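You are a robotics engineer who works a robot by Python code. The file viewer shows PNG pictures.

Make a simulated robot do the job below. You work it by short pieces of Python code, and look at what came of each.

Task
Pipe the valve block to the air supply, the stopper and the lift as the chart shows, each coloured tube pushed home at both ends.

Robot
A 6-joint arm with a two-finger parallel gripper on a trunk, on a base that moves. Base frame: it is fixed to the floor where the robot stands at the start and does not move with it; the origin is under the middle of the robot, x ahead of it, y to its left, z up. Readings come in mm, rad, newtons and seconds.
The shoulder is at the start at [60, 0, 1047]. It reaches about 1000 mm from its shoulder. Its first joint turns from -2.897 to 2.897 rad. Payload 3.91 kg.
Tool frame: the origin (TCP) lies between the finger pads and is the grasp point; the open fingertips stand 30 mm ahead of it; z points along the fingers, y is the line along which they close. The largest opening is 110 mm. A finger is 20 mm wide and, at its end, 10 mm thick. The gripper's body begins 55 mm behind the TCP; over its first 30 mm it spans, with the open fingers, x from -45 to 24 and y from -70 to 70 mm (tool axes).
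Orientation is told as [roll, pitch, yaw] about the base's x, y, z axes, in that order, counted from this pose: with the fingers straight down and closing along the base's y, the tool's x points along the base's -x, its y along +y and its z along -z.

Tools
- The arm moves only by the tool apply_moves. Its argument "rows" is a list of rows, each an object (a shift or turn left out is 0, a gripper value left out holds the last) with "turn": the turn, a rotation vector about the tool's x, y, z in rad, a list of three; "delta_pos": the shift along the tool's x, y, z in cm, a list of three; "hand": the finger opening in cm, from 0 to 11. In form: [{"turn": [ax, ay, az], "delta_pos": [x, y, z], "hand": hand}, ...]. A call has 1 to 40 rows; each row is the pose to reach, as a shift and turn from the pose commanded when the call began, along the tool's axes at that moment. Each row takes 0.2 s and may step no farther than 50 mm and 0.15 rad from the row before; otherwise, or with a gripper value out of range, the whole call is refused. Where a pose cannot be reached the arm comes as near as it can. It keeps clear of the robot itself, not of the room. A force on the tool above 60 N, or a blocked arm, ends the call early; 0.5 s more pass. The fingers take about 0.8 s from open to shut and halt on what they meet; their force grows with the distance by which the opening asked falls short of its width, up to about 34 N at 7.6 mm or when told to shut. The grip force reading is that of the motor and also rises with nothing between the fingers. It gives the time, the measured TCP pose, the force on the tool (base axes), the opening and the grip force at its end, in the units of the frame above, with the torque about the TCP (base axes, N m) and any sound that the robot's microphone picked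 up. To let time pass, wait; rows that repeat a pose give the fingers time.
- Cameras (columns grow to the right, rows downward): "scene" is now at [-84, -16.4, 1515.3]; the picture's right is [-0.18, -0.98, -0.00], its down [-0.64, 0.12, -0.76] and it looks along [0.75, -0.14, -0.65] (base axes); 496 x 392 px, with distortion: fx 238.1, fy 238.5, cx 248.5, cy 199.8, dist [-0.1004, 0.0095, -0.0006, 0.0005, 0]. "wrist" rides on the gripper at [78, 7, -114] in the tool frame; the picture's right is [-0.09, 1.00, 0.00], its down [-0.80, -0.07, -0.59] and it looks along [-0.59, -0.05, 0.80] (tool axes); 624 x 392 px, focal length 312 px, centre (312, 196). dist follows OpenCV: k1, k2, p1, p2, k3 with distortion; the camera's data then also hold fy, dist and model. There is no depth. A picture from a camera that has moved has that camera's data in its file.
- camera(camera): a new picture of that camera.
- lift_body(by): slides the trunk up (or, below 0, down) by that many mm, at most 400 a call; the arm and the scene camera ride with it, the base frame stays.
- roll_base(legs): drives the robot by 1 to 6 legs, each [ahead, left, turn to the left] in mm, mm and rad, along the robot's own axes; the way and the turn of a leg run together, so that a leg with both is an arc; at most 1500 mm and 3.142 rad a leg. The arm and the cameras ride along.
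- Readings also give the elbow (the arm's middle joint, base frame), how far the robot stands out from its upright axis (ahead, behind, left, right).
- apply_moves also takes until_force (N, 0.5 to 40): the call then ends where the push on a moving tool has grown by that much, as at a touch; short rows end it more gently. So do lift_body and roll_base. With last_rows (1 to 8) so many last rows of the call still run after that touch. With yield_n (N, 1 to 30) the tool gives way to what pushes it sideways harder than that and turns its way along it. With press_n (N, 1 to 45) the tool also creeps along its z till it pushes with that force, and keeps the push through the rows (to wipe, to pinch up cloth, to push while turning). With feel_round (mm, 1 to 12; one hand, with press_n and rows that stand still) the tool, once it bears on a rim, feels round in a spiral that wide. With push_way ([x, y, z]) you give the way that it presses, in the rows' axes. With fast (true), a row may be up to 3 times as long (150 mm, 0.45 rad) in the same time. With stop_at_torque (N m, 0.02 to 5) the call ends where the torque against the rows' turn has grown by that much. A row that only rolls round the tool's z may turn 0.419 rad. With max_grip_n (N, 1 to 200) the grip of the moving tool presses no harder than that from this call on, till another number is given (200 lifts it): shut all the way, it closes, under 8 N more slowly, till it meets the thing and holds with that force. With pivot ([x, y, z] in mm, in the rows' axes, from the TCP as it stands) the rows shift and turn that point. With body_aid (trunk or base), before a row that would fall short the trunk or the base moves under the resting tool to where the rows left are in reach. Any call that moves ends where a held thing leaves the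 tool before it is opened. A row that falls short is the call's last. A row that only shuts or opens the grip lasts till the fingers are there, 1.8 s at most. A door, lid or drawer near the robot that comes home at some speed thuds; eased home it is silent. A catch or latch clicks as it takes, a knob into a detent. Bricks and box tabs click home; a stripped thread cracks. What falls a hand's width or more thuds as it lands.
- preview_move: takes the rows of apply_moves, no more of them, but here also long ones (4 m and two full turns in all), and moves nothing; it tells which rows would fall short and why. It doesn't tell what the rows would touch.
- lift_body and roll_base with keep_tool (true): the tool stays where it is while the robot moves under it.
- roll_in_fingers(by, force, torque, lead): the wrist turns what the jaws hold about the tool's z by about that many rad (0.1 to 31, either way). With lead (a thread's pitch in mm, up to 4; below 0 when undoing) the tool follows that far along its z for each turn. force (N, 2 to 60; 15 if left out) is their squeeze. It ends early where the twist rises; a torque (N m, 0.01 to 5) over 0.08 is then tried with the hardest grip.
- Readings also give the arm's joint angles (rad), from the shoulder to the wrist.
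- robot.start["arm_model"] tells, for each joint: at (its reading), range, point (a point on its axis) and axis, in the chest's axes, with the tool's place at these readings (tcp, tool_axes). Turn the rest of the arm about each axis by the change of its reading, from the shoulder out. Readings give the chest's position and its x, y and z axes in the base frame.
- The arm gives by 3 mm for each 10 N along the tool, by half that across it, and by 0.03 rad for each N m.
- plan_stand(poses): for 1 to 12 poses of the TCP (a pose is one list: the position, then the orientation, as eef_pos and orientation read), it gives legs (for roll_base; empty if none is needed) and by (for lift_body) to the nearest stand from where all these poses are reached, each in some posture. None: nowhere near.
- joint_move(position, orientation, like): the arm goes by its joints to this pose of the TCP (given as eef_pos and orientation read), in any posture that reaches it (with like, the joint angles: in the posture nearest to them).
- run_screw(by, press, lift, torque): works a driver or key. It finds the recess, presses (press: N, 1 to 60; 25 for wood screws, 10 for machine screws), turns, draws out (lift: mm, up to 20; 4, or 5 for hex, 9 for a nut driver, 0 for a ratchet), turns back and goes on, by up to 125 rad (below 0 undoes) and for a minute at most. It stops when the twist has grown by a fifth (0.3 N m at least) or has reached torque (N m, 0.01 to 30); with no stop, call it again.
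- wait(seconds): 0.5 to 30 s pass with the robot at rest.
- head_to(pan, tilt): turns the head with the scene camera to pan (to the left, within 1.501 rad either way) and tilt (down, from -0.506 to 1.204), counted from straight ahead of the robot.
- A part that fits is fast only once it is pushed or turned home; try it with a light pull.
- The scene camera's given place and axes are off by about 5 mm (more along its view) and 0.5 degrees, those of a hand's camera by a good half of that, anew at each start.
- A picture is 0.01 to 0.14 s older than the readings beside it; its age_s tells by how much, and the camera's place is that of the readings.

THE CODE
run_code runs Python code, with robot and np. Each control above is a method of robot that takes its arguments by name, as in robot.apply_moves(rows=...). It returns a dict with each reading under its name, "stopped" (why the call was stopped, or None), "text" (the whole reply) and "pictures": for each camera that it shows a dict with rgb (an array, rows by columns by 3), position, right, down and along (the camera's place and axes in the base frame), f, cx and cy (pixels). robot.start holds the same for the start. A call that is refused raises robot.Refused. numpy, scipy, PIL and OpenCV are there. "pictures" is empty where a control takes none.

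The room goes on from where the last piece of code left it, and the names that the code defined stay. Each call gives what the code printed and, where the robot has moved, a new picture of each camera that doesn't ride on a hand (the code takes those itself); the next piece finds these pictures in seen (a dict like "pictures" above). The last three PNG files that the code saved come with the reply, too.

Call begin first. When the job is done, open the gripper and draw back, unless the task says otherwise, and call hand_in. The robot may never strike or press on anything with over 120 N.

Request:
begin()

```text
The code runs in /workdir/runs/start0.
clock: 0.0
eef_pos: [238.7, -274.9, 1218.9]
orientation: [0.001, 0.001, 0.001]
force: [-0.5, 0.6, -0.4]
wrist_torque: [-0.03, -0.01, 0.0]
width: 110.1
grip_force: 0.1
joint angles: [0.791, 0.028, 0.0, 1.552, 0.0, 1.56, -0.791]
elbow: [35.3, 24.8, 1477.8]
trunk travel left (down, up): [-462.0, 78.0]
robot x, y, heading: [-2.6, 0.4, -0.007]
stands out: [333.0, 280.0, 280.0, 345.0]
chest position: [-0.3, -0.8, 1047.0]
chest axes: [[1.0, 0.0, 0.0001], [0.0, 1.0, 0.0005], [-0.0001, -0.0005, 1.0]]
head pan, tilt: [-0.18, 0.702]
at 0 s; pictures: scene
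```

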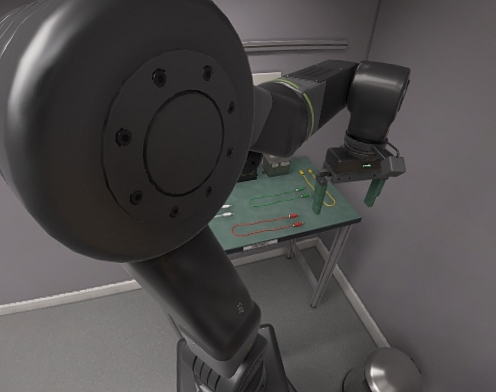

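```python
import json
from PIL import Image
print({k:(v if k!='pictures' else None) for k,v in robot.start.items()})
r=robot.camera(camera='wrist')
p=r['pictures']['wrist']
print({k:v for k,v in p.items() if k!='rgb'})
Image.fromarray(p['rgb']).resize((1248,784),Image.LANCZOS).save('w.png')
s=robot.start['pictures']['scene']
print({k:v for k,v in s.items() if k!='rgb'})
Image.fromarray(s['rgb']).resize((1488,1176),Image.LANCZOS).save('s.png')
```

```text
{'stopped': None, 'text': 'clock: 0.0\neef_pos: [238.7, -274.9, 1218.9]\norientation: [0.001, 0.001, 0.001]\nforce: [-0.5, 0.6, -0.4]\nwrist_torque: [-0.03, -0.01, 0.0]\nwidth: 110.1\ngrip_force: 0.1\njoint angles: [0.791, 0.028, 0.0, 1.552, 0.0, 1.56, -0.791]\nelbow: [35.3, 24.8, 1477.8]\ntrunk travel left (down, up): [-462.0, 78.0]\nrobot x, y, heading: [-2.6, 0.4, -0.007]\nstands out: [333.0, 280.0, 280.0, 345.0]\nchest position: [-0.3, -0.8, 1047.0]\nchest axes: [[1.0, 0.0, 0.0001], [0.0, 1.0, 0.0005], [-0.0001, -0.0005, 1.0]]\nhead pan, tilt: [-0.18, 0.702]', 'clock': 0.0, 'eef_pos': [238.7, -274.9, 1218.9], 'orientation': [0.001, 0.001, 0.001], 'force': [-0.5, 0.6, -0.4], 'wrist_torque': [-0.03, -0.01, 0.0], 'width': 110.1, 'grip_force': 0.1, 'joint angles': [0.791, 0.028, 0.0, 1.552, 0.0, 1.56, -0.791], 'elbow': [35.3, 24.8, 1477.8], 'trunk travel left (down, up)': [-462.0, 78.0], 'robot x, y, heading': [-2.6, 0.4, -0.007], 'stands out': [333.0, 280.0, 280.0, 345.0], 'chest position': [-0.3, -0.8, 1047.0], 'chest axes': [[1.0, 0.0, 0.0001], [0.0, 1.0, 0.0005], [-0.0001, -0.0005, 1.0]], 'head pan, tilt': [-0.18, 0.702], 'pictures': None, 'arm_model': {'at': [0.79133, 0.0288, 0.0, 1.55177, 0.0, 1.56102, -0.79133], 'range': [[-2.86234, 2.86234], [-1.46608, 2.05949], [0.0, 0.0], [0.03491, 2.6529], [-2.86234, 2.86234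], [-2.00713, 2.00713], [-3.00197, 3.00197]], 'point': [[60.1, 0.4, -179.9], [60.1, 0.5, 0.1], [62.8, -2.0, 129.1], [33.7, 27.5, 431.4], [114.4, -54.1, 380.3], [240.1, -274.0, 378.0], [240.1, -274.0, 308.0]], 'axis': [[-0.0001, -0.0005, -1.0], [0.7113, 0.7029, -0.0005], [0.0, 0.0, 0.0], [0.7113, 0.7029, -0.0005], [0.7029, -0.7113, -0.0095], [0.7113, 0.7029, -0.0005], [-0.0002, -0.0006, -1.0]], 'slides': [False, False, False, False, False, False, False], 'tcp': [240.1, -274.1, 173.0], 'tool_axes': [[-1.0, 0.0, 0.0002], [0.0, 1.0, -0.0006], [-0.0002, -0.0006, -1.0]]}}
{'position': array([ 162.1, -268.6, 1333.3]), 'right': array([8.87e-02, 9.96e-01, 8.00e-04]), 'down': array([ 0.8004, -0.0717,  0.5951]), 'along': array([ 0.5927, -0.0521, -0.8037]), 'f': 311.8, 'cx': 312.0, 'cy': 196.0, 'age_s': 0.081}
{'position': array([ -84. ,  -16.4, 1515.3]), 'right': array([-1.782e-01, -9.840e-01, -5.000e-04]), 'down': array([-0.635 ,  0.1154, -0.7639]), 'along': array([ 0.7517, -0.1358, -0.6454]), 'f': 238.1, 'cx': 248.5, 'cy': 199.8, 'fy': 238.5, 'dist': array([-0.1004,  0.0095, -0.0006,  0.0005,  0.    ]), 'model': 'radial', 'age_s': 0.103}
at 0 s; pictures: w.png, s.png
```

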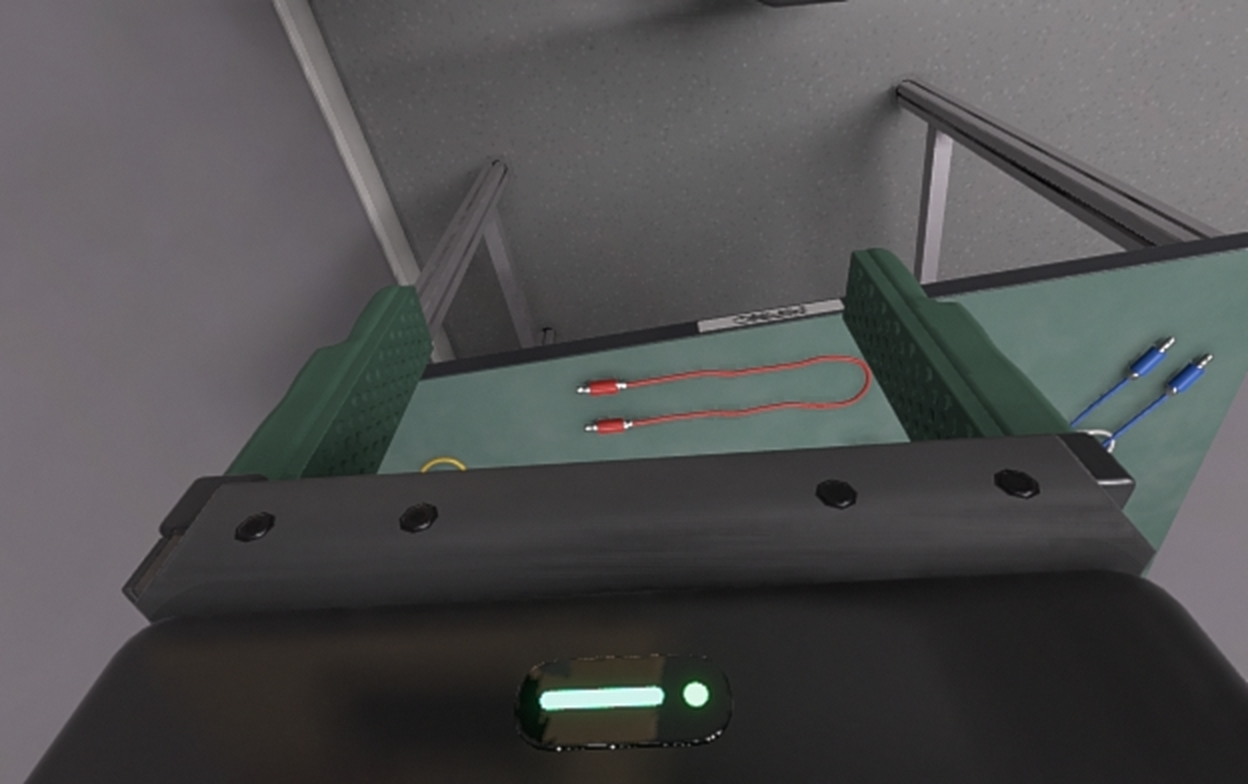

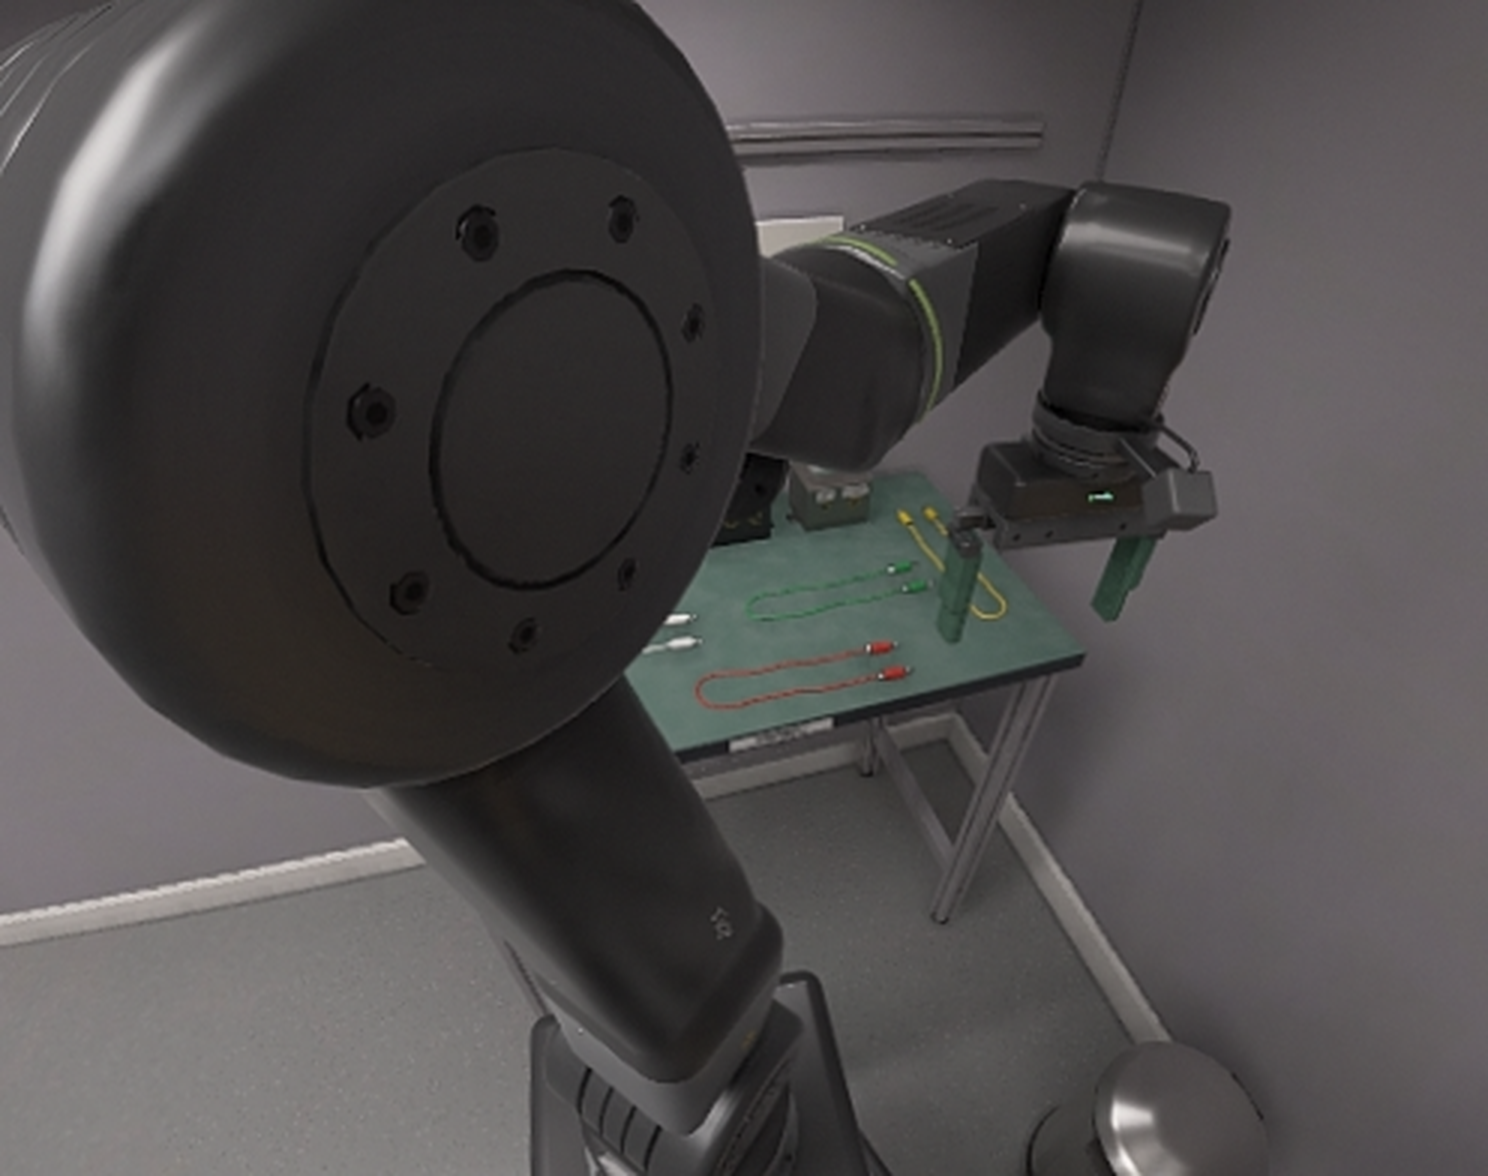

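```python
import cv2, time
from scipy.spatial.transform import Rotation as Rot
np.set_printoptions(precision=3,suppress=True)
R0=np.diag([-1.,1,-1])
def o2R(o): return Rot.from_euler('xyz',o).as_matrix()@R0
def R2o(R): return Rot.from_matrix(R@R0).as_euler('xyz')
def ray(p,u,v):
    if 'dist' in p and p.get('dist') is not None:
        K=np.array([[p['f'],0,p['cx']],[0,p.get('fy',p['f']),p['cy']],[0,0,1]])
        x,y=cv2.undistortPoints(np.array([[[u,v]]],float),K,np.array(p['dist'],float))[0,0]
    else:
        x=(u-p['cx'])/p['f'];y=(v-p['cy'])/p['f']
    d=np.array(p['along'])+x*np.array(p['right'])+y*np.array(p['down'])
    return np.array(p['position'],float),d/np.linalg.norm(d)
def proj(p,X):
    d=np.array(X,float)-p['position']
    z=d@p['along'];x=d@p['right']/z;y=d@p['down']/z
    if 'dist' in p and p.get('dist') is not None:
        k=p['dist'];r2=x*x+y*y;s=1+k[0]*r2+k[1]*r2*r2
        x,y=x*s+2*k[2]*x*y+k[3]*(r2+2*x*x),y*s+k[2]*(r2+2*y*y)+2*k[3]*x*y
    return np.array([p['cx']+p['f']*x,p['cy']+p.get('fy',p['f'])*y])
def tri(obs):
    A=np.zeros((3,3));b=np.zeros(3);L=[]
    for p,u,v in obs:
        o,d=ray(p,u,v);M=np.eye(3)-np.outer(d,d);A+=M;b+=M@o;L.append((o,M))
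    X=np.linalg.solve(A,b)
    return X,[round(float(np.linalg.norm(M@(X-o))),2) for o,M in L]
def onz(p,u,v,z):
    o,d=ray(p,u,v);return o+d*(z-o[2])/d[2]
w0=p;s0=s
print(tri([(w0,601/2,387/2),(s0,894/3,673/3)]))
print(tri([(w0,609/2,426/2),(s0,880/3,648/3)]))
X=tri([(w0,601/2,387/2),(s0,894/3,673/3)])[0]
for uv in [(1084,654),(680,750),(918,474),(830,525),(740,542)]:
    print(uv,onz(s0,uv[0]/3,uv[1]/3,X[2]-8))
for uv in [(1010,790),(1170,1040),(950,735),(400,865),(0,945),(940,920)]:
    print(uv,onz(s0,uv[0]/3,uv[1]/3,0))
```

```text
(array([ 515.709, -321.682,  844.334]), [0.89, 0.89])
(array([ 566.675, -319.434,  841.94 ]), [0.44, 0.44])
(1084, 654) [ 508.454 -597.805  836.334]
(680, 750) [449.105 -33.726 836.334]
(918, 474) [1007.238 -542.829  836.334]
(830, 525) [ 872.001 -333.746  836.334]
(740, 542) [ 850.659 -176.212  836.334]
(1010, 790) [ 823.768 -862.38     0.   ]
(1170, 1040) [ 192.681 -924.479    0.   ]
(950, 735) [1022.144 -779.12     0.   ]
(400, 865) [875.767 635.68    0.   ]
(0, 945) [ 767.028 1589.664    0.   ]
(940, 920) [ 536.498 -560.307   -0.   ]
at 0 s; pictures: none, as the robot has not moved
```

```python
class S: pass
st=S(); st.r=robot.start
def upd(r):
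    st.r=r; return r
def cur():
    return np.array(st.r['eef_pos'],float), o2R(st.r['orientation'])
def brief(r=None):
    r=r or st.r
    print('t',r.get('clock'),'pos',r.get('eef_pos'),'ori',r.get('orientation'),'F',r.get('force'),'T',r.get('wrist_torque'),'w',r.get('width'),'g',r.get('grip_force'),'stop',r.get('stopped'))
    extra=[l for l in r['text'].split('\n') if not l.startswith(('clock','eef_pos','orientation','force:','wrist_torque','width','grip_force','joint angles','elbow','trunk travel','robot x','stands out','chest','head pan'))]
    if extra: print('   ',extra)
def mkrows(way,step=40,ang=0.12,hand=None,start=None):
    p0,Ra=start if start is not None else cur()
    rows=[];pp,Rp=p0,Ra
    for (p1,R1) in way:
        p1=np.array(p1,float)
        if R1 is None: R1=Rp
        rv=Rot.from_matrix(Rp.T@R1).as_rotvec()
        n=max(1,int(np.ceil(max(np.linalg.norm(p1-pp)/step,np.linalg.norm(rv)/ang))))
        for i in range(1,n+1):
            t=i/n
            pi=pp+(p1-pp)*t;Ri=Rp@Rot.from_rotvec(rv*t).as_matrix()
            row={'delta_pos':(Ra.T@(pi-p0)/10).tolist(),'turn':Rot.from_matrix(Ra.T@Ri).as_rotvec().tolist()}
            if hand is not None: row['hand']=hand
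            rows.append(row)
        pp,Rp=p1,R1
    return rows
def goto(p,R=None,step=40,ang=0.12,hand=None,quiet=False,**kw):
    rows=mkrows([(p,R)],step,ang,hand)
    if len(rows)>40:
        p0,Ra=cur();R1=Ra if R is None else R
        rv=Rot.from_matrix(Ra.T@R1).as_rotvec()
        r=goto((p0+np.array(p))/2,Ra@Rot.from_rotvec(rv/2).as_matrix(),step,ang,hand,True,**kw)
        if r['stopped']: 
            brief(); return r
        return goto(p,R1,step,ang,hand,quiet,**kw)
    r=upd(robot.apply_moves(rows=rows,**kw))
    if not quiet or r['stopped']: brief()
    return r
def prev(p,R):
    r=robot.preview_move(rows=mkrows([(p,R)],200,0.5)); print(r['text']); return r
pics={}
def shot(name=None,cam='wrist',scale=2,rot=True,fn='w.png'):
    r=robot.camera(camera=cam);p=dict(r['pictures'][cam])
    p['tcp']=cur()
    if name: pics[name]=p
    if fn:
        im=Image.fromarray(p['rgb'])
        im=im.resize((im.width*scale,im.height*scale),Image.LANCZOS)
        if rot and cam=='wrist': im=im.rotate(180)
        im.save(fn)
    return p
prev([420,-200,1230],o2R([0,-0.5,0]))
goto([420,-200,1230],o2R([0,-0.5,0]))
shot('a1');
```

```text
every row is in reach
t 1.5 pos [421.8, -199.3, 1229.3] ori [-0.002, -0.496, -0.001] F [0.1, 0.2, 0.4] T [0.01, 0.01, -0.02] w 110.1 g 0.1 stop None
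    ["joints allow a turn about the tool's z of: [3.491, -2.443]"]
at 2 s; pictures: scene, w.png
```

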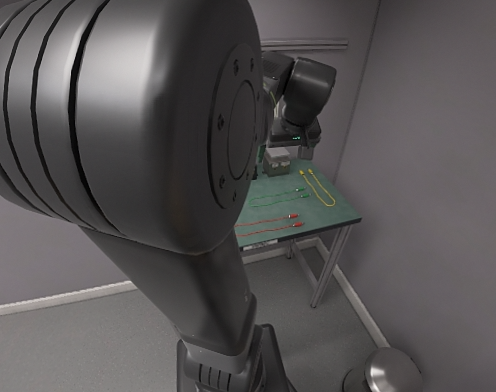

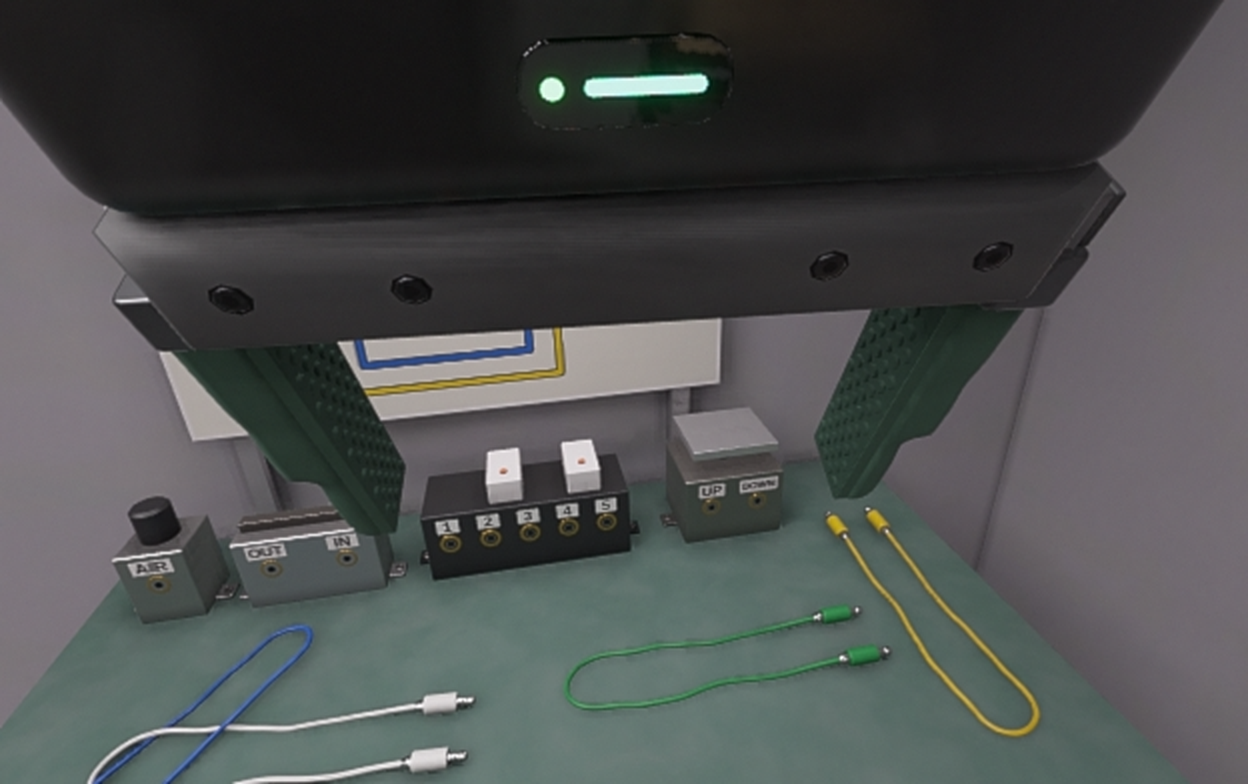

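```python
goto([520,-60,1230],o2R([0,-1.05,0]))
shot('a2');
goto([500,-60,1230],o2R([0,-0.25,0]))
shot('a3',fn='w2.png');
```

```text
t 3.2 pos [520.5, -59.7, 1230.4] ori [0.005, -1.058, -0.003] F [-0.8, -0.3, 0.0] T [-0.01, 0.02, 0.03] w 110.1 g 0.0 stop None
    ["joints allow a turn about the tool's z of: [2.967, -3.142]"]
t 5.1 pos [497.6, -60.9, 1231.0] ori [-0.003, -0.243, 0.003] F [-0.2, 0.5, 0.1] T [0.02, 0.04, 0.01] w 110.1 g 0.0 stop None
    ["joints allow a turn about the tool's z of: [2.967, -2.967]"]
at 5 s; pictures: scene, w.png, w2.png
```

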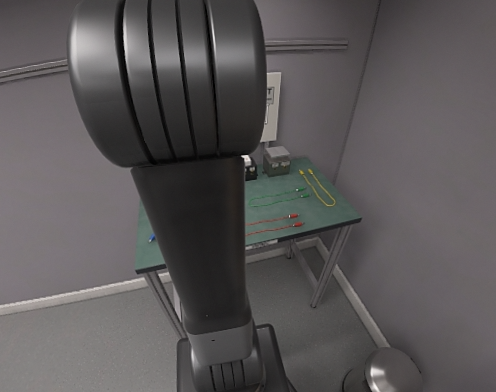

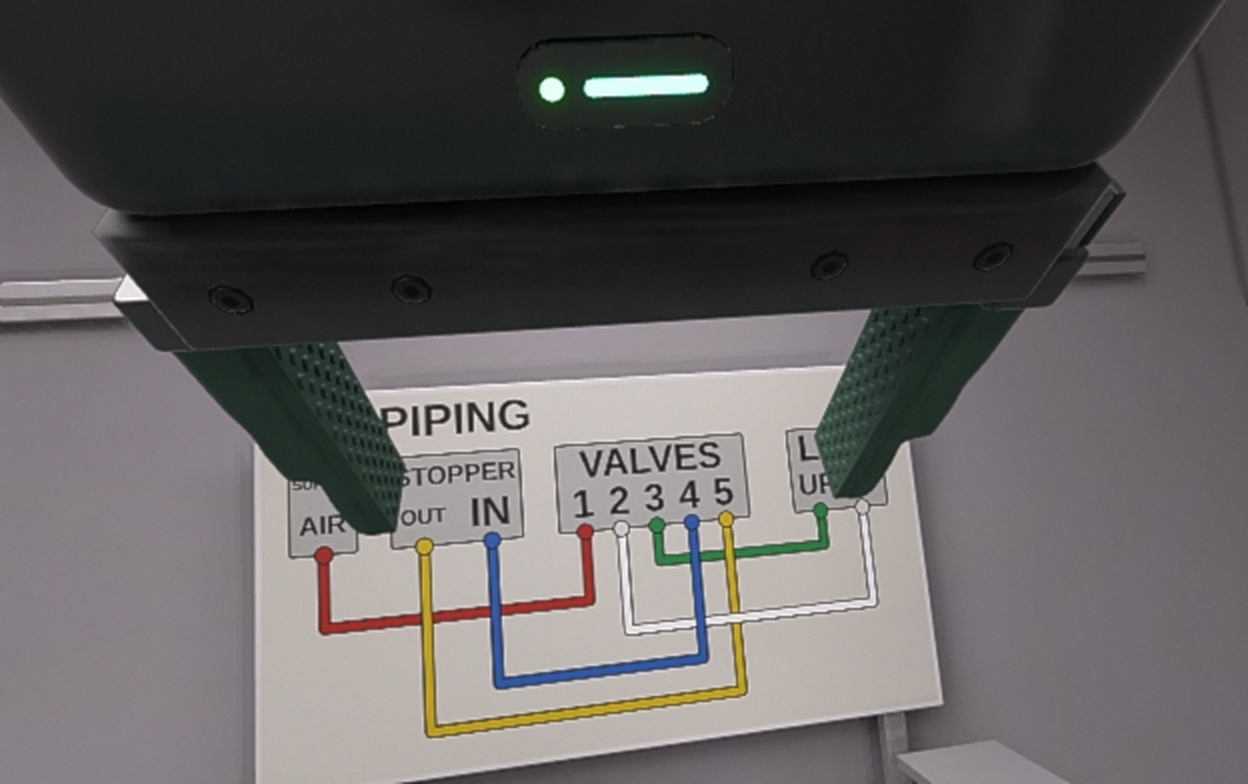

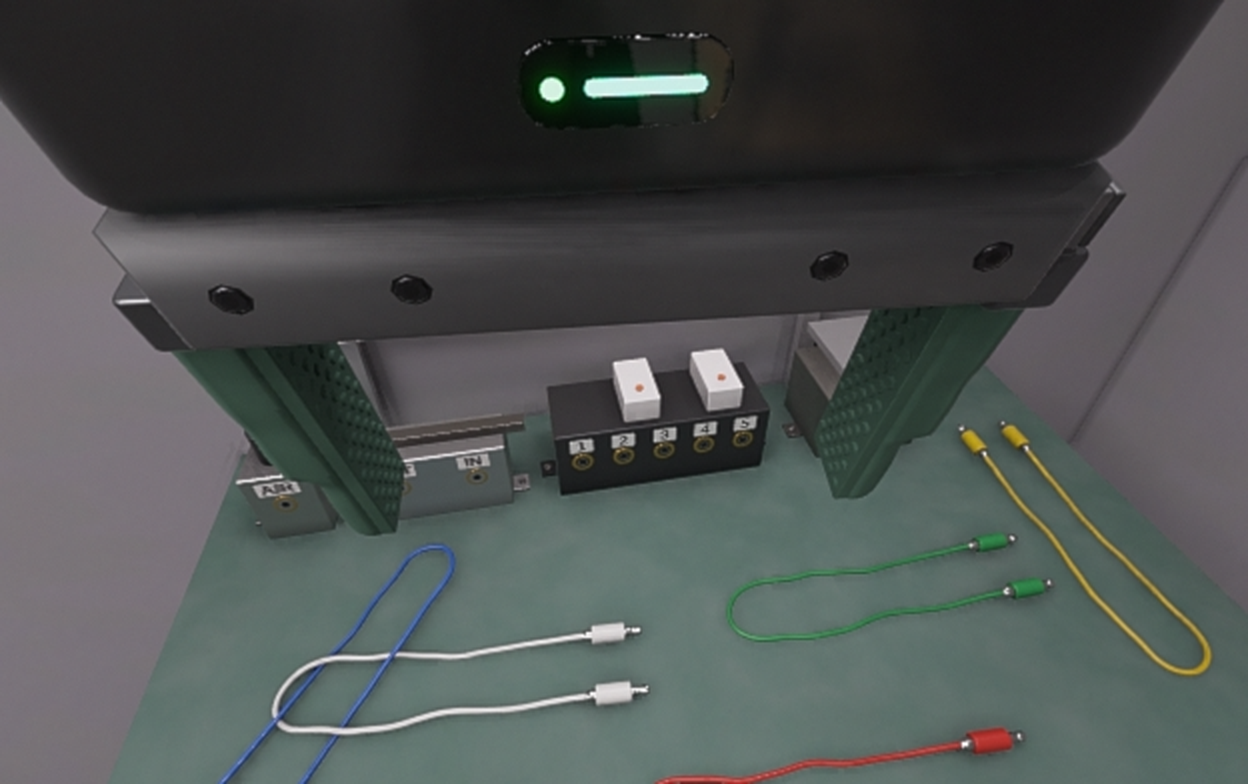

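```python
def D(name,x,y,sc=2): return (pics[name],624-x/sc,392-y/sc)
P={}
for n,a,b in [('1',(450,543),(583,461)),('2',(490,538),(624,456)),('3',(529,532),(664,450)),('4',(568,527),(703,444)),('5',(606,522),(742,438)),('AIR',(158,584),(286,504)),('IN',(346,558),(477,476)),
  ('w1',(440,703),(608,633)),('w2',(428,760),(613,692)),('g1',(836,614),(991,542)),('g2',(863,654),(1028,588)),('y1',(836,525),(973,441)),('y2',(877,520),(1014,436))]:
    X,e=tri([D('a1',*a),D('a3',*b)]);P[n]=X;print(n,X,e)
goto([560,-60,1180],o2R([0,-1.35,0]))
shot('a4');
goto([420,60,1130],o2R([0,0.1,0]))
shot('a5',fn='w2.png');
```

```text
1 [802.749 -44.705 905.782] [1.58, 1.58]
2 [805.769 -83.239 905.404] [1.71, 1.71]
3 [ 809.265 -121.49   906.02 ] [1.84, 1.84]
4 [ 816.331 -160.156  902.988] [1.79, 1.79]
5 [ 820.984 -199.112  902.19 ] [1.48, 1.48]
AIR [772.839 213.05  910.279] [0.99, 0.99]
IN [793.143  52.095 906.008] [1.13, 1.13]
w1 [652.161 -56.602 866.618] [1.6, 1.6]
w2 [605.991 -56.835 865.712] [1.05, 1.05]
g1 [ 704.414 -397.326  867.934] [1.96, 1.96]
g2 [ 656.2   -400.651  871.02 ] [2.16, 2.16]
y1 [ 824.217 -444.149  870.815] [2.13, 2.13]
y2 [ 828.61  -491.306  869.218] [2.34, 2.34]
t 7.9 pos [561.6, -61.0, 1181.3] ori [-0.009, -1.354, 0.005] F [-0.8, -0.8, -0.7] T [-0.02, -0.03, 0.01] w 110.1 g 0.0 stop None
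    ["joints allow a turn about the tool's z of: [2.967, -2.967]"]
t 8.7 pos [545.8, -44.4, 1175.6] ori [0.02, -1.18, -0.012] F [0.1, 0.7, -0.4] T [0.0, -0.01, -0.02] w 110.1 g 0.0 stop None
    ["out of reach, approached as far as the arm can: row 2 (row 2: the arm can't take that pose from this posture; short by 6.0 mm and 0.052 rad)", "joints allow a turn about the tool's z of: [4.189, -2.618]"]
at 9 s; pictures: scene, w.png, w2.png
```

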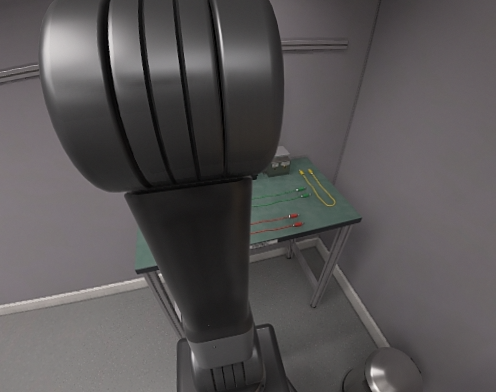

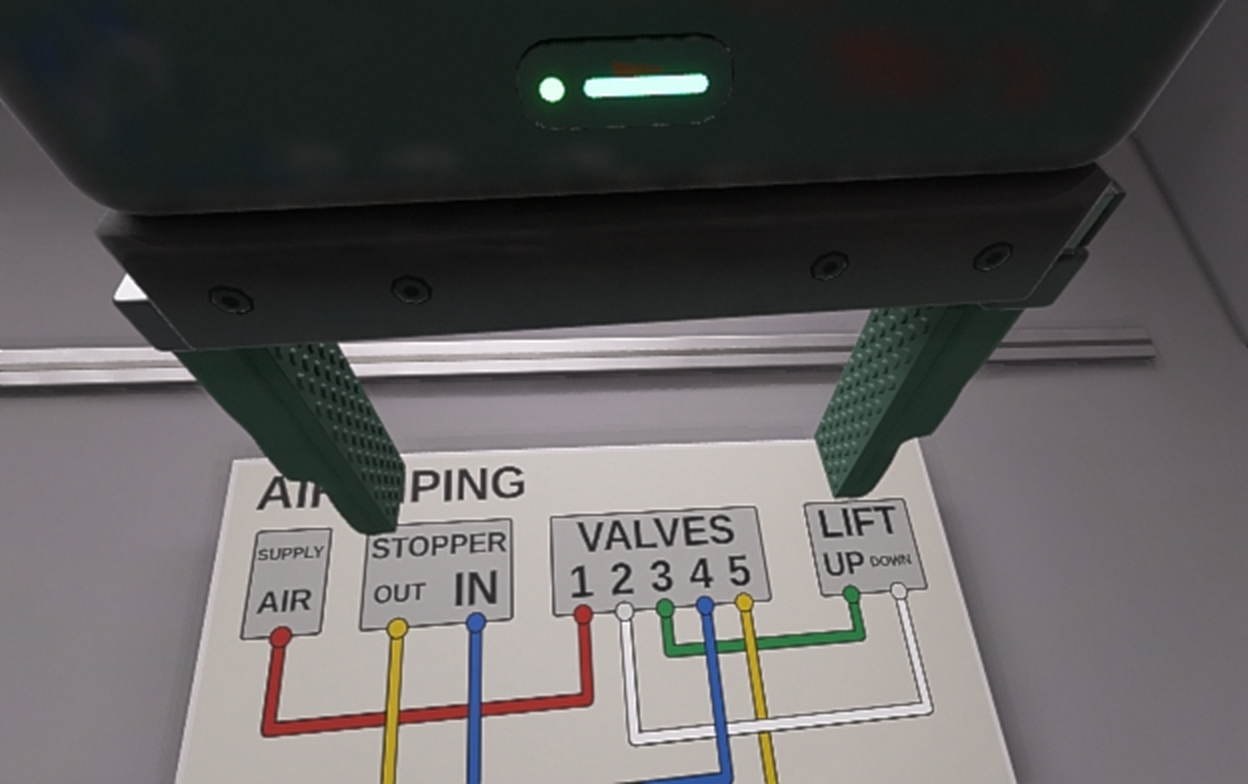

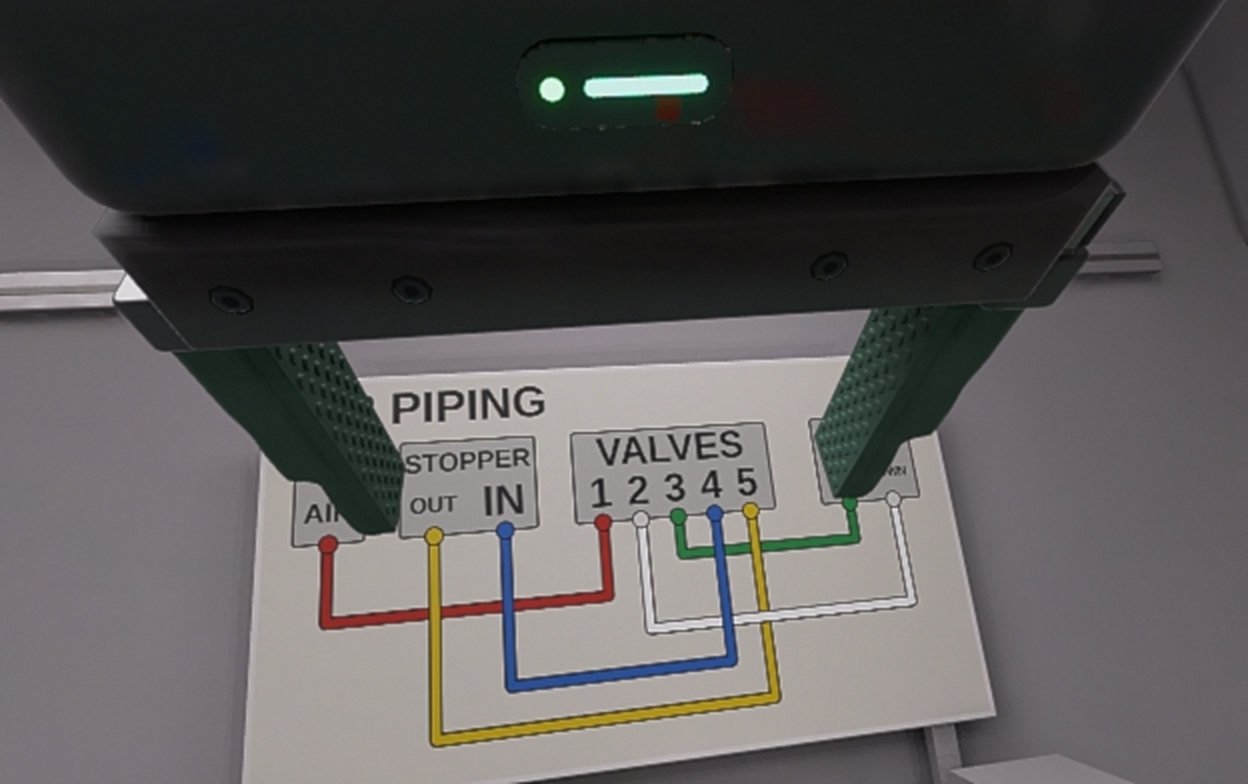

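```python
print(st.r['text'])
prev([520,-60,1230],o2R([0,-0.6,0]))
prev([420,60,1130],o2R([0,0.1,0]))
```

```text
clock: 8.7
eef_pos: [545.8, -44.4, 1175.6]
orientation: [0.02, -1.18, -0.012]
force: [0.1, 0.7, -0.4]
wrist_torque: [0.0, -0.01, -0.02]
width: 110.1
grip_force: 0.0
joint angles: [-0.033, 0.119, 0.0, 1.883, 0.531, -0.047, -0.513]
elbow: [64.5, 2.4, 1480.1]
out of reach, approached as far as the arm can: row 2 (row 2: the arm can't take that pose from this posture; short by 6.0 mm and 0.052 rad)
joints allow a turn about the tool's z of: [4.189, -2.618]
trunk travel left (down, up): [-462.0, 78.0]
robot x, y, heading: [-2.6, 0.4, -0.007]
stands out: [577.0, 280.0, 280.0, 280.0]
chest position: [0.1, -0.4, 1047.0]
chest axes: [[1.0, 0.0, -0.0003], [0.0, 1.0, 0.0001], [0.0003, -0.0001, 1.0]]
head pan, tilt: [-0.18, 0.702]
would fall short: row 1, 2 (row 1: the arm can't take that pose from this posture; short by 30.0 mm and 0.279 rad; another posture of the arm reaches the last pose; with body_aid the robot looks for a place from which the rows are in reach)
would fall short: row 1, 2, 3 (row 1: the arm can't take that pose from this posture; short by 55.0 mm and 0.419 rad; another posture of the arm reaches the last pose; with body_aid the robot looks for a place from which the rows are in reach)
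at 9 s; pictures: scene
```

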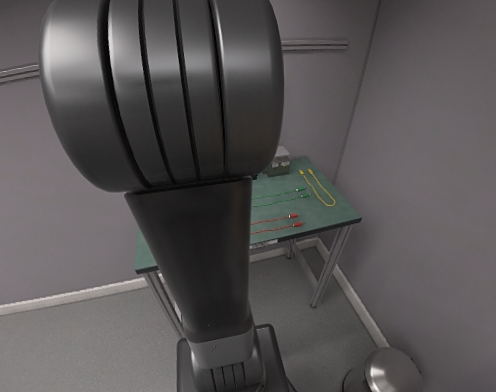

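```python
r=upd(robot.joint_move(position=[450,40,1180],orientation=[0,0,0],like=[-0.1,0.2,0,1.5,0,1.4,0]));brief();print(r['joint angles'])
shot('a5');
goto([470,-330,1150],o2R([0,0,0]))
shot('a6',fn='w2.png');
```

```text
t 11.2 pos [449.7, 39.5, 1181.1] ori [0.002, 0.0, -0.002] F [-0.9, 0.0, 0.5] T [0.01, 0.01, 0.01] w 110.1 g 0.2 stop None
[-0.269, 0.195, 0.0, 1.496, 0.002, 1.449, 0.269]
t 14.2 pos [469.3, -329.5, 1150.1] ori [0.001, 0.002, 0.0] F [0.0, 0.3, 0.0] T [-0.01, -0.03, -0.01] w 110.1 g 0.0 stop None
    ["joints allow a turn about the tool's z of: [3.491, -2.443]"]
at 14 s; pictures: scene, w.png, w2.png
```

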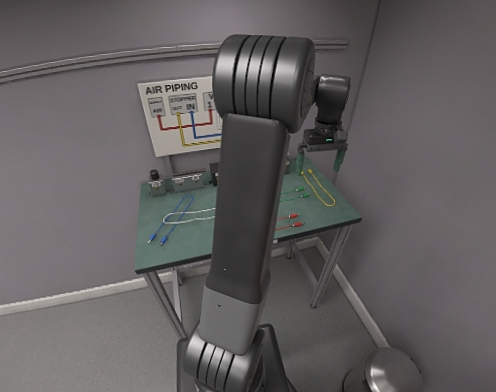

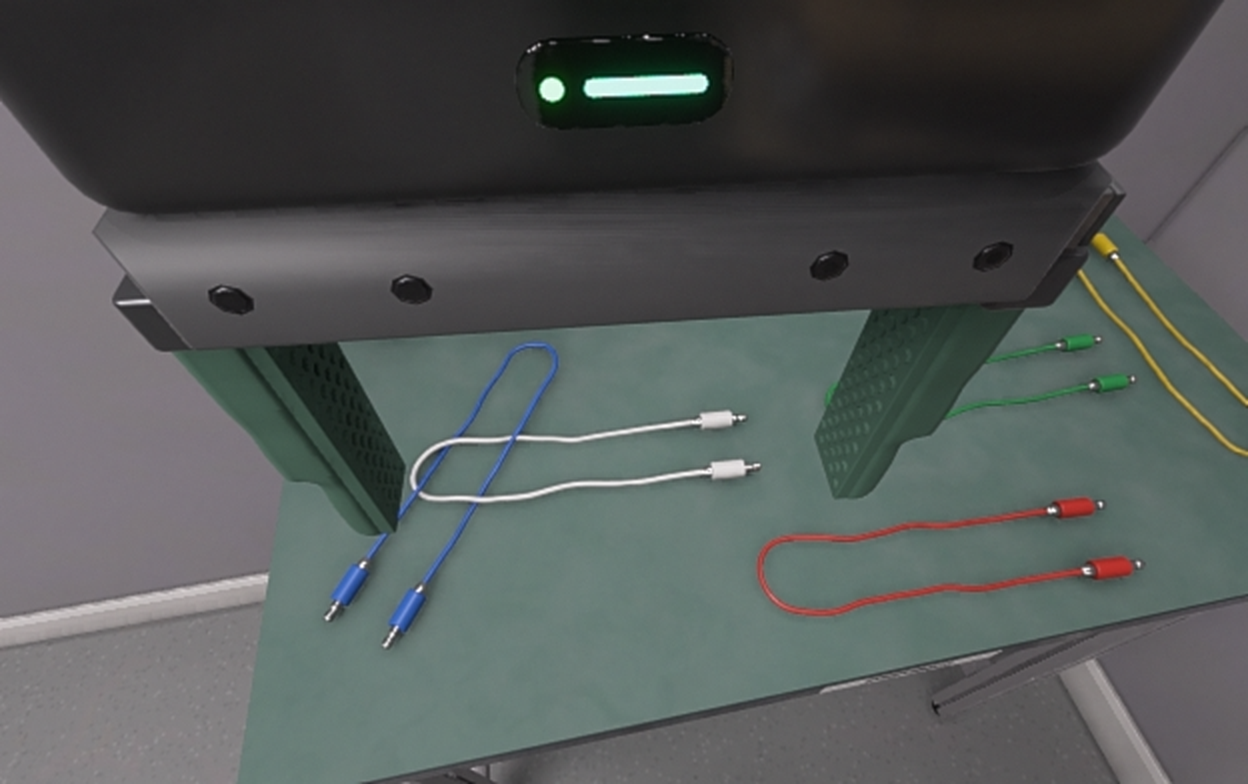

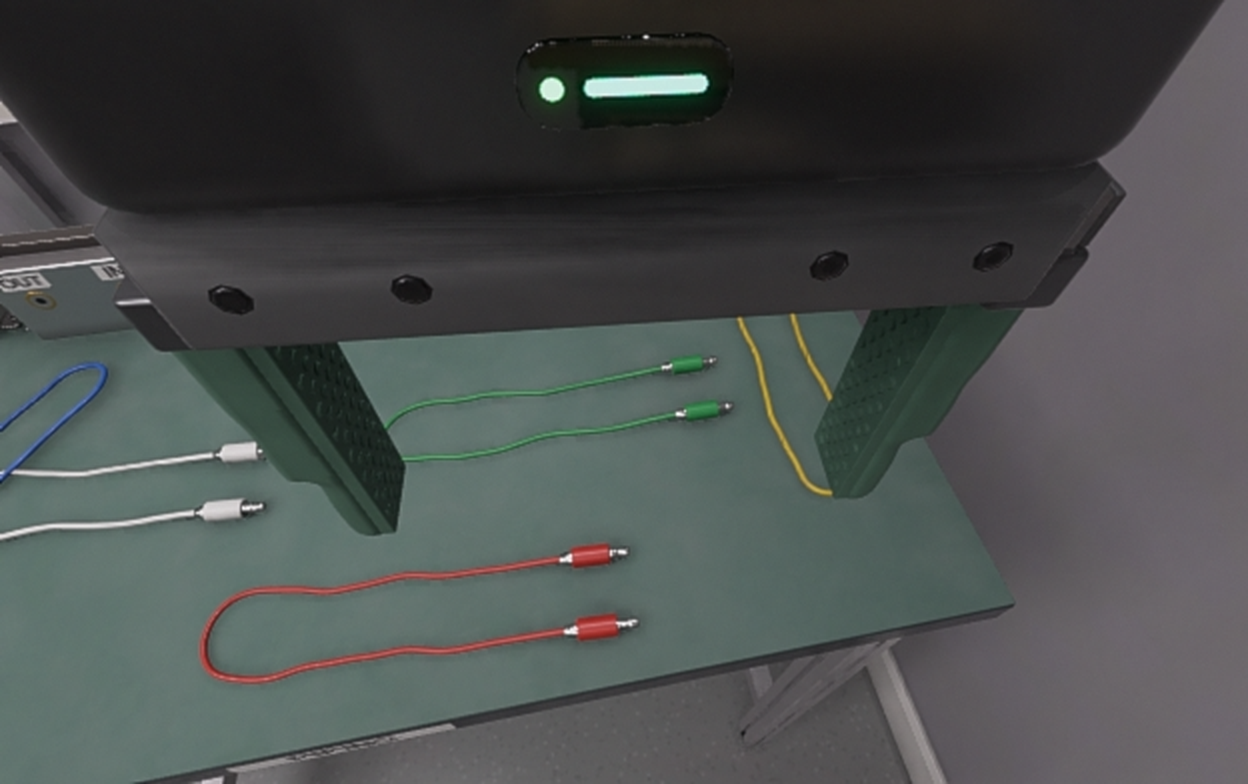

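```python
obs={
'w1':[('a1',440,703),('a3',608,633),('a5',716,420),('a6',238,452)],
'w2':[('a1',428,760),('a3',613,692),('a5',728,469),('a6',222,510)],
'g1':[('a1',836,614),('a3',991,542),('a5',1078,343),('a6',687,365)],
'g2':[('a1',863,654),('a3',1028,588),('a5',1111,383),('a6',702,410)],
'r1':[('a3',990,741),('a5',1075,507),('a6',591,555)],
'r2':[('a5',1111,568),('a6',598,627)],
}
for n,o in obs.items():
    X,e=tri([D(*k) for k in o]);P[n]=X;print(n,X,e)
goto([560,-320,960],o2R([0,0,0]))
shot('a7');
goto([700,-125,990],o2R([0,-0.45,0.1]))
shot('a8',fn='w2.png');
```

```text
w1 [656.588 -55.592 860.352] [1.88, 2.09, 0.71, 0.72]
w2 [609.654 -56.339 859.548] [1.61, 1.6, 0.04, 0.91]
g1 [ 712.621 -403.754  857.698] [2.9, 2.64, 1.16, 1.27]
g2 [ 665.456 -408.679  858.116] [3.2, 3.34, 1.6, 1.51]
r1 [ 553.728 -315.251  855.898] [2.47, 0.86, 1.61]
r2 [ 507.072 -317.278  854.993] [0.48, 0.48]
t 16.0 pos [561.4, -320.1, 959.9] ori [0.001, 0.002, 0.0] F [-0.2, 0.8, 0.5] T [-0.01, -0.03, 0.02] w 110.1 g 0.1 stop None
    ["joints allow a turn about the tool's z of: [3.316, -2.443]"]
t 17.9 pos [699.1, -127.2, 989.9] ori [-0.01, -0.45, 0.105] F [-0.2, 0.1, -0.7] T [-0.02, 0.02, -0.03] w 110.1 g 0.0 stop None
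    ["joints allow a turn about the tool's z of: [3.316, -2.618]"]
at 18 s; pictures: scene, w.png, w2.png
```

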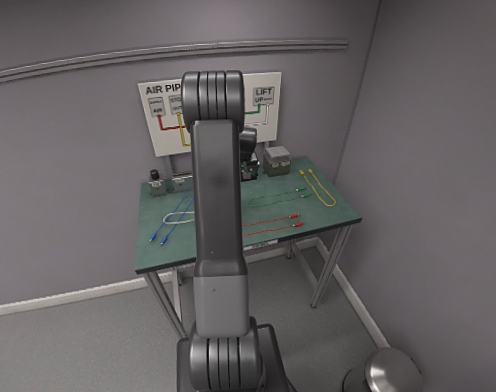

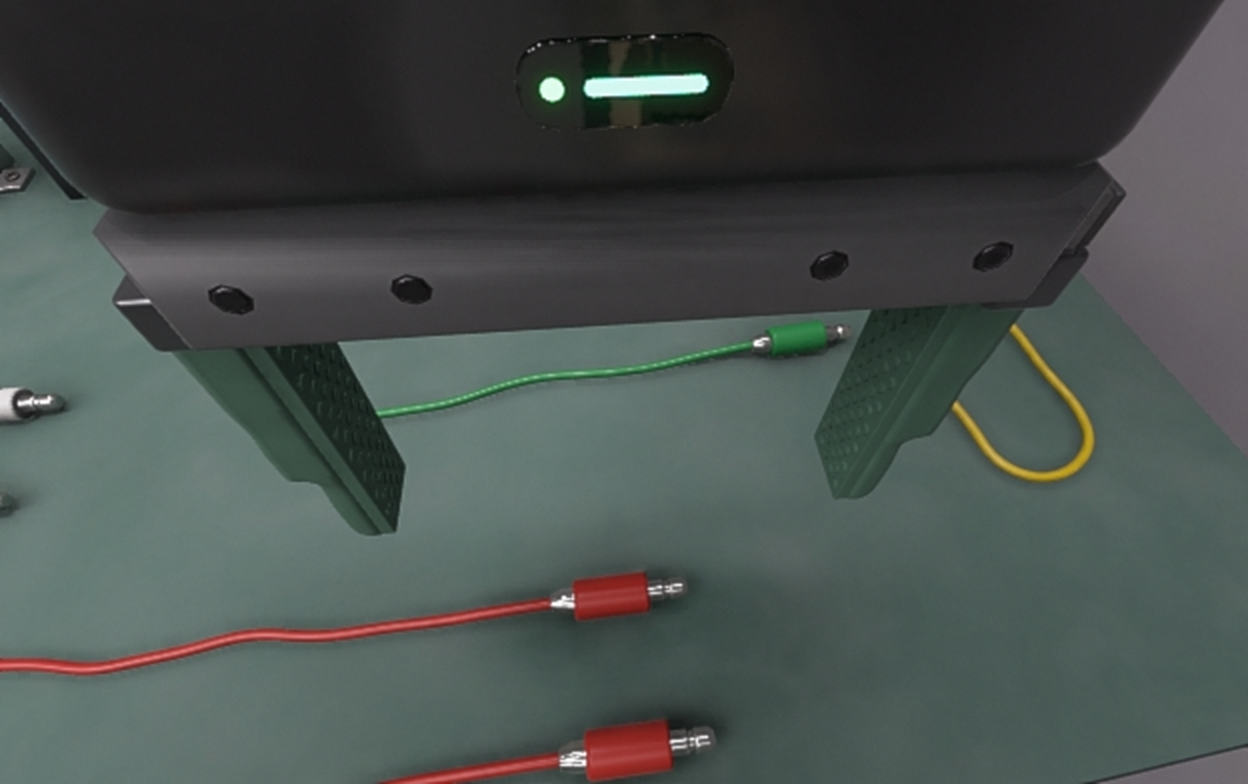

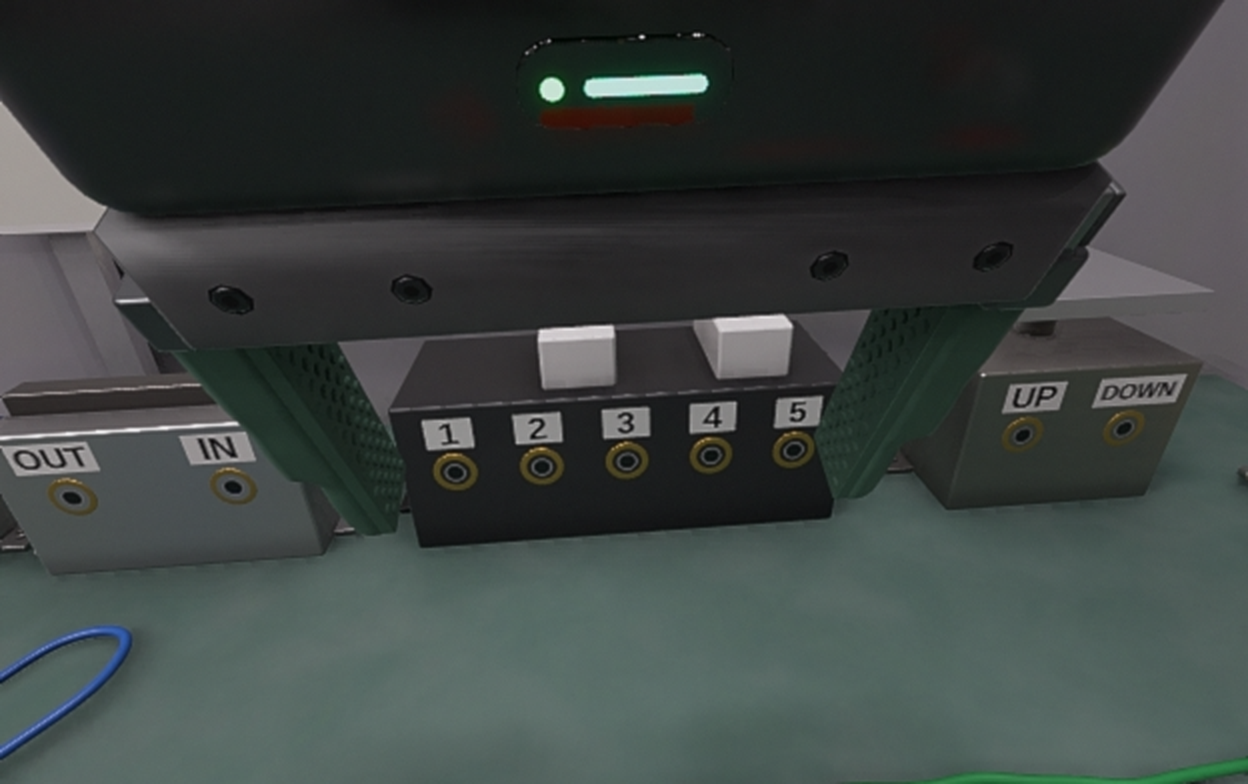

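```python
views=[([740,-125,960],[0,-0.3,0.1]),
       ([720,-200,990],[0,-0.3,0.55]),
       ([720,-50,990],[0,-0.3,-0.4]),
       ([740,-125,1040],[0,0.0,0.1]),
       ([700,-125,1000],[0.3,-0.5,0.1]),
       ([700,-125,1000],[-0.3,-0.5,0.1]),
       ([730,-320,980],[0,-0.35,0.1]),
       ([700,-300,1000],[0,-0.4,-0.3]),
       ([690,90,980],[0,-0.35,0.1]),
       ([690,200,980],[0,-0.35,0.1]),
       ([670,130,1000],[0,-0.4,0.45]),
       ([650,0,1040],[0,-0.45,0.1]),
       ]
ims=[]
for i,(p_,o_) in enumerate(views):
    r=goto(p_,o2R(o_),quiet=True)
    if 'out of reach' in r['text']: brief()
    upd(robot.wait(seconds=0.5))
    q=shot('c%d'%i,fn=None); ims.append(q['rgb'][::-1,::-1])
    print(i,st.r['eef_pos'],st.r['orientation'],st.r['joint angles'])
M=np.vstack([np.hstack(ims[k*3:k*3+3]) for k in range(4)])
Image.fromarray(M).save('m.png')
```

```text
0 [744.3, -124.4, 959.6] [0.005, -0.304, 0.098] [0.108, 0.937, 0.0, 1.011, 0.086, 0.899, -0.251]
1 [719.2, -199.0, 989.7] [0.001, -0.3, 0.554] [0.267, 0.927, 0.0, 0.909, 0.244, 1.108, -0.909]
2 [717.8, -47.4, 990.3] [-0.005, -0.3, -0.402] [-0.066, 0.84, 0.0, 1.162, -0.18, 0.88, 0.567]
3 [739.4, -128.1, 1039.6] [0.008, 0.001, 0.097] [0.094, 0.988, 0.0, 0.661, 0.007, 1.491, -0.192]
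4 [701.2, -126.7, 999.2] [0.297, -0.502, 0.103] [0.246, 0.806, 0.0, 1.126, 0.574, 0.915, -0.714]
5 [699.3, -122.7, 1000.7] [-0.303, -0.497, 0.105] [0.03, 0.752, 0.0, 1.436, -0.534, 0.483, 0.361]
6 [729.4, -321.1, 977.2] [-0.001, -0.354, 0.1] [0.407, 1.025, 0.0, 0.768, 0.192, 1.042, -0.576]
7 [701.9, -299.7, 1002.5] [0.0, -0.4, -0.296] [0.351, 0.881, 0.0, 1.023, 0.028, 0.836, -0.07]
8 [688.5, 92.1, 980.9] [0.002, -0.35, 0.092] [-0.265, 0.778, 0.0, 1.297, -0.086, 0.721, 0.227]
9 [690.7, 198.8, 981.1] [0.002, -0.347, 0.102] [-0.438, 0.834, 0.0, 1.203, -0.159, 0.778, 0.429]
10 [669.9, 130.0, 998.8] [-0.005, -0.402, 0.452] [-0.295, 0.721, 0.0, 1.321, 0.087, 0.702, -0.211]
11 [650.5, -1.2, 1041.3] [-0.002, -0.453, 0.101] [-0.11, 0.586, 0.0, 1.45, -0.009, 0.651, 0.014]
at 42 s; pictures: scene, m.png
```

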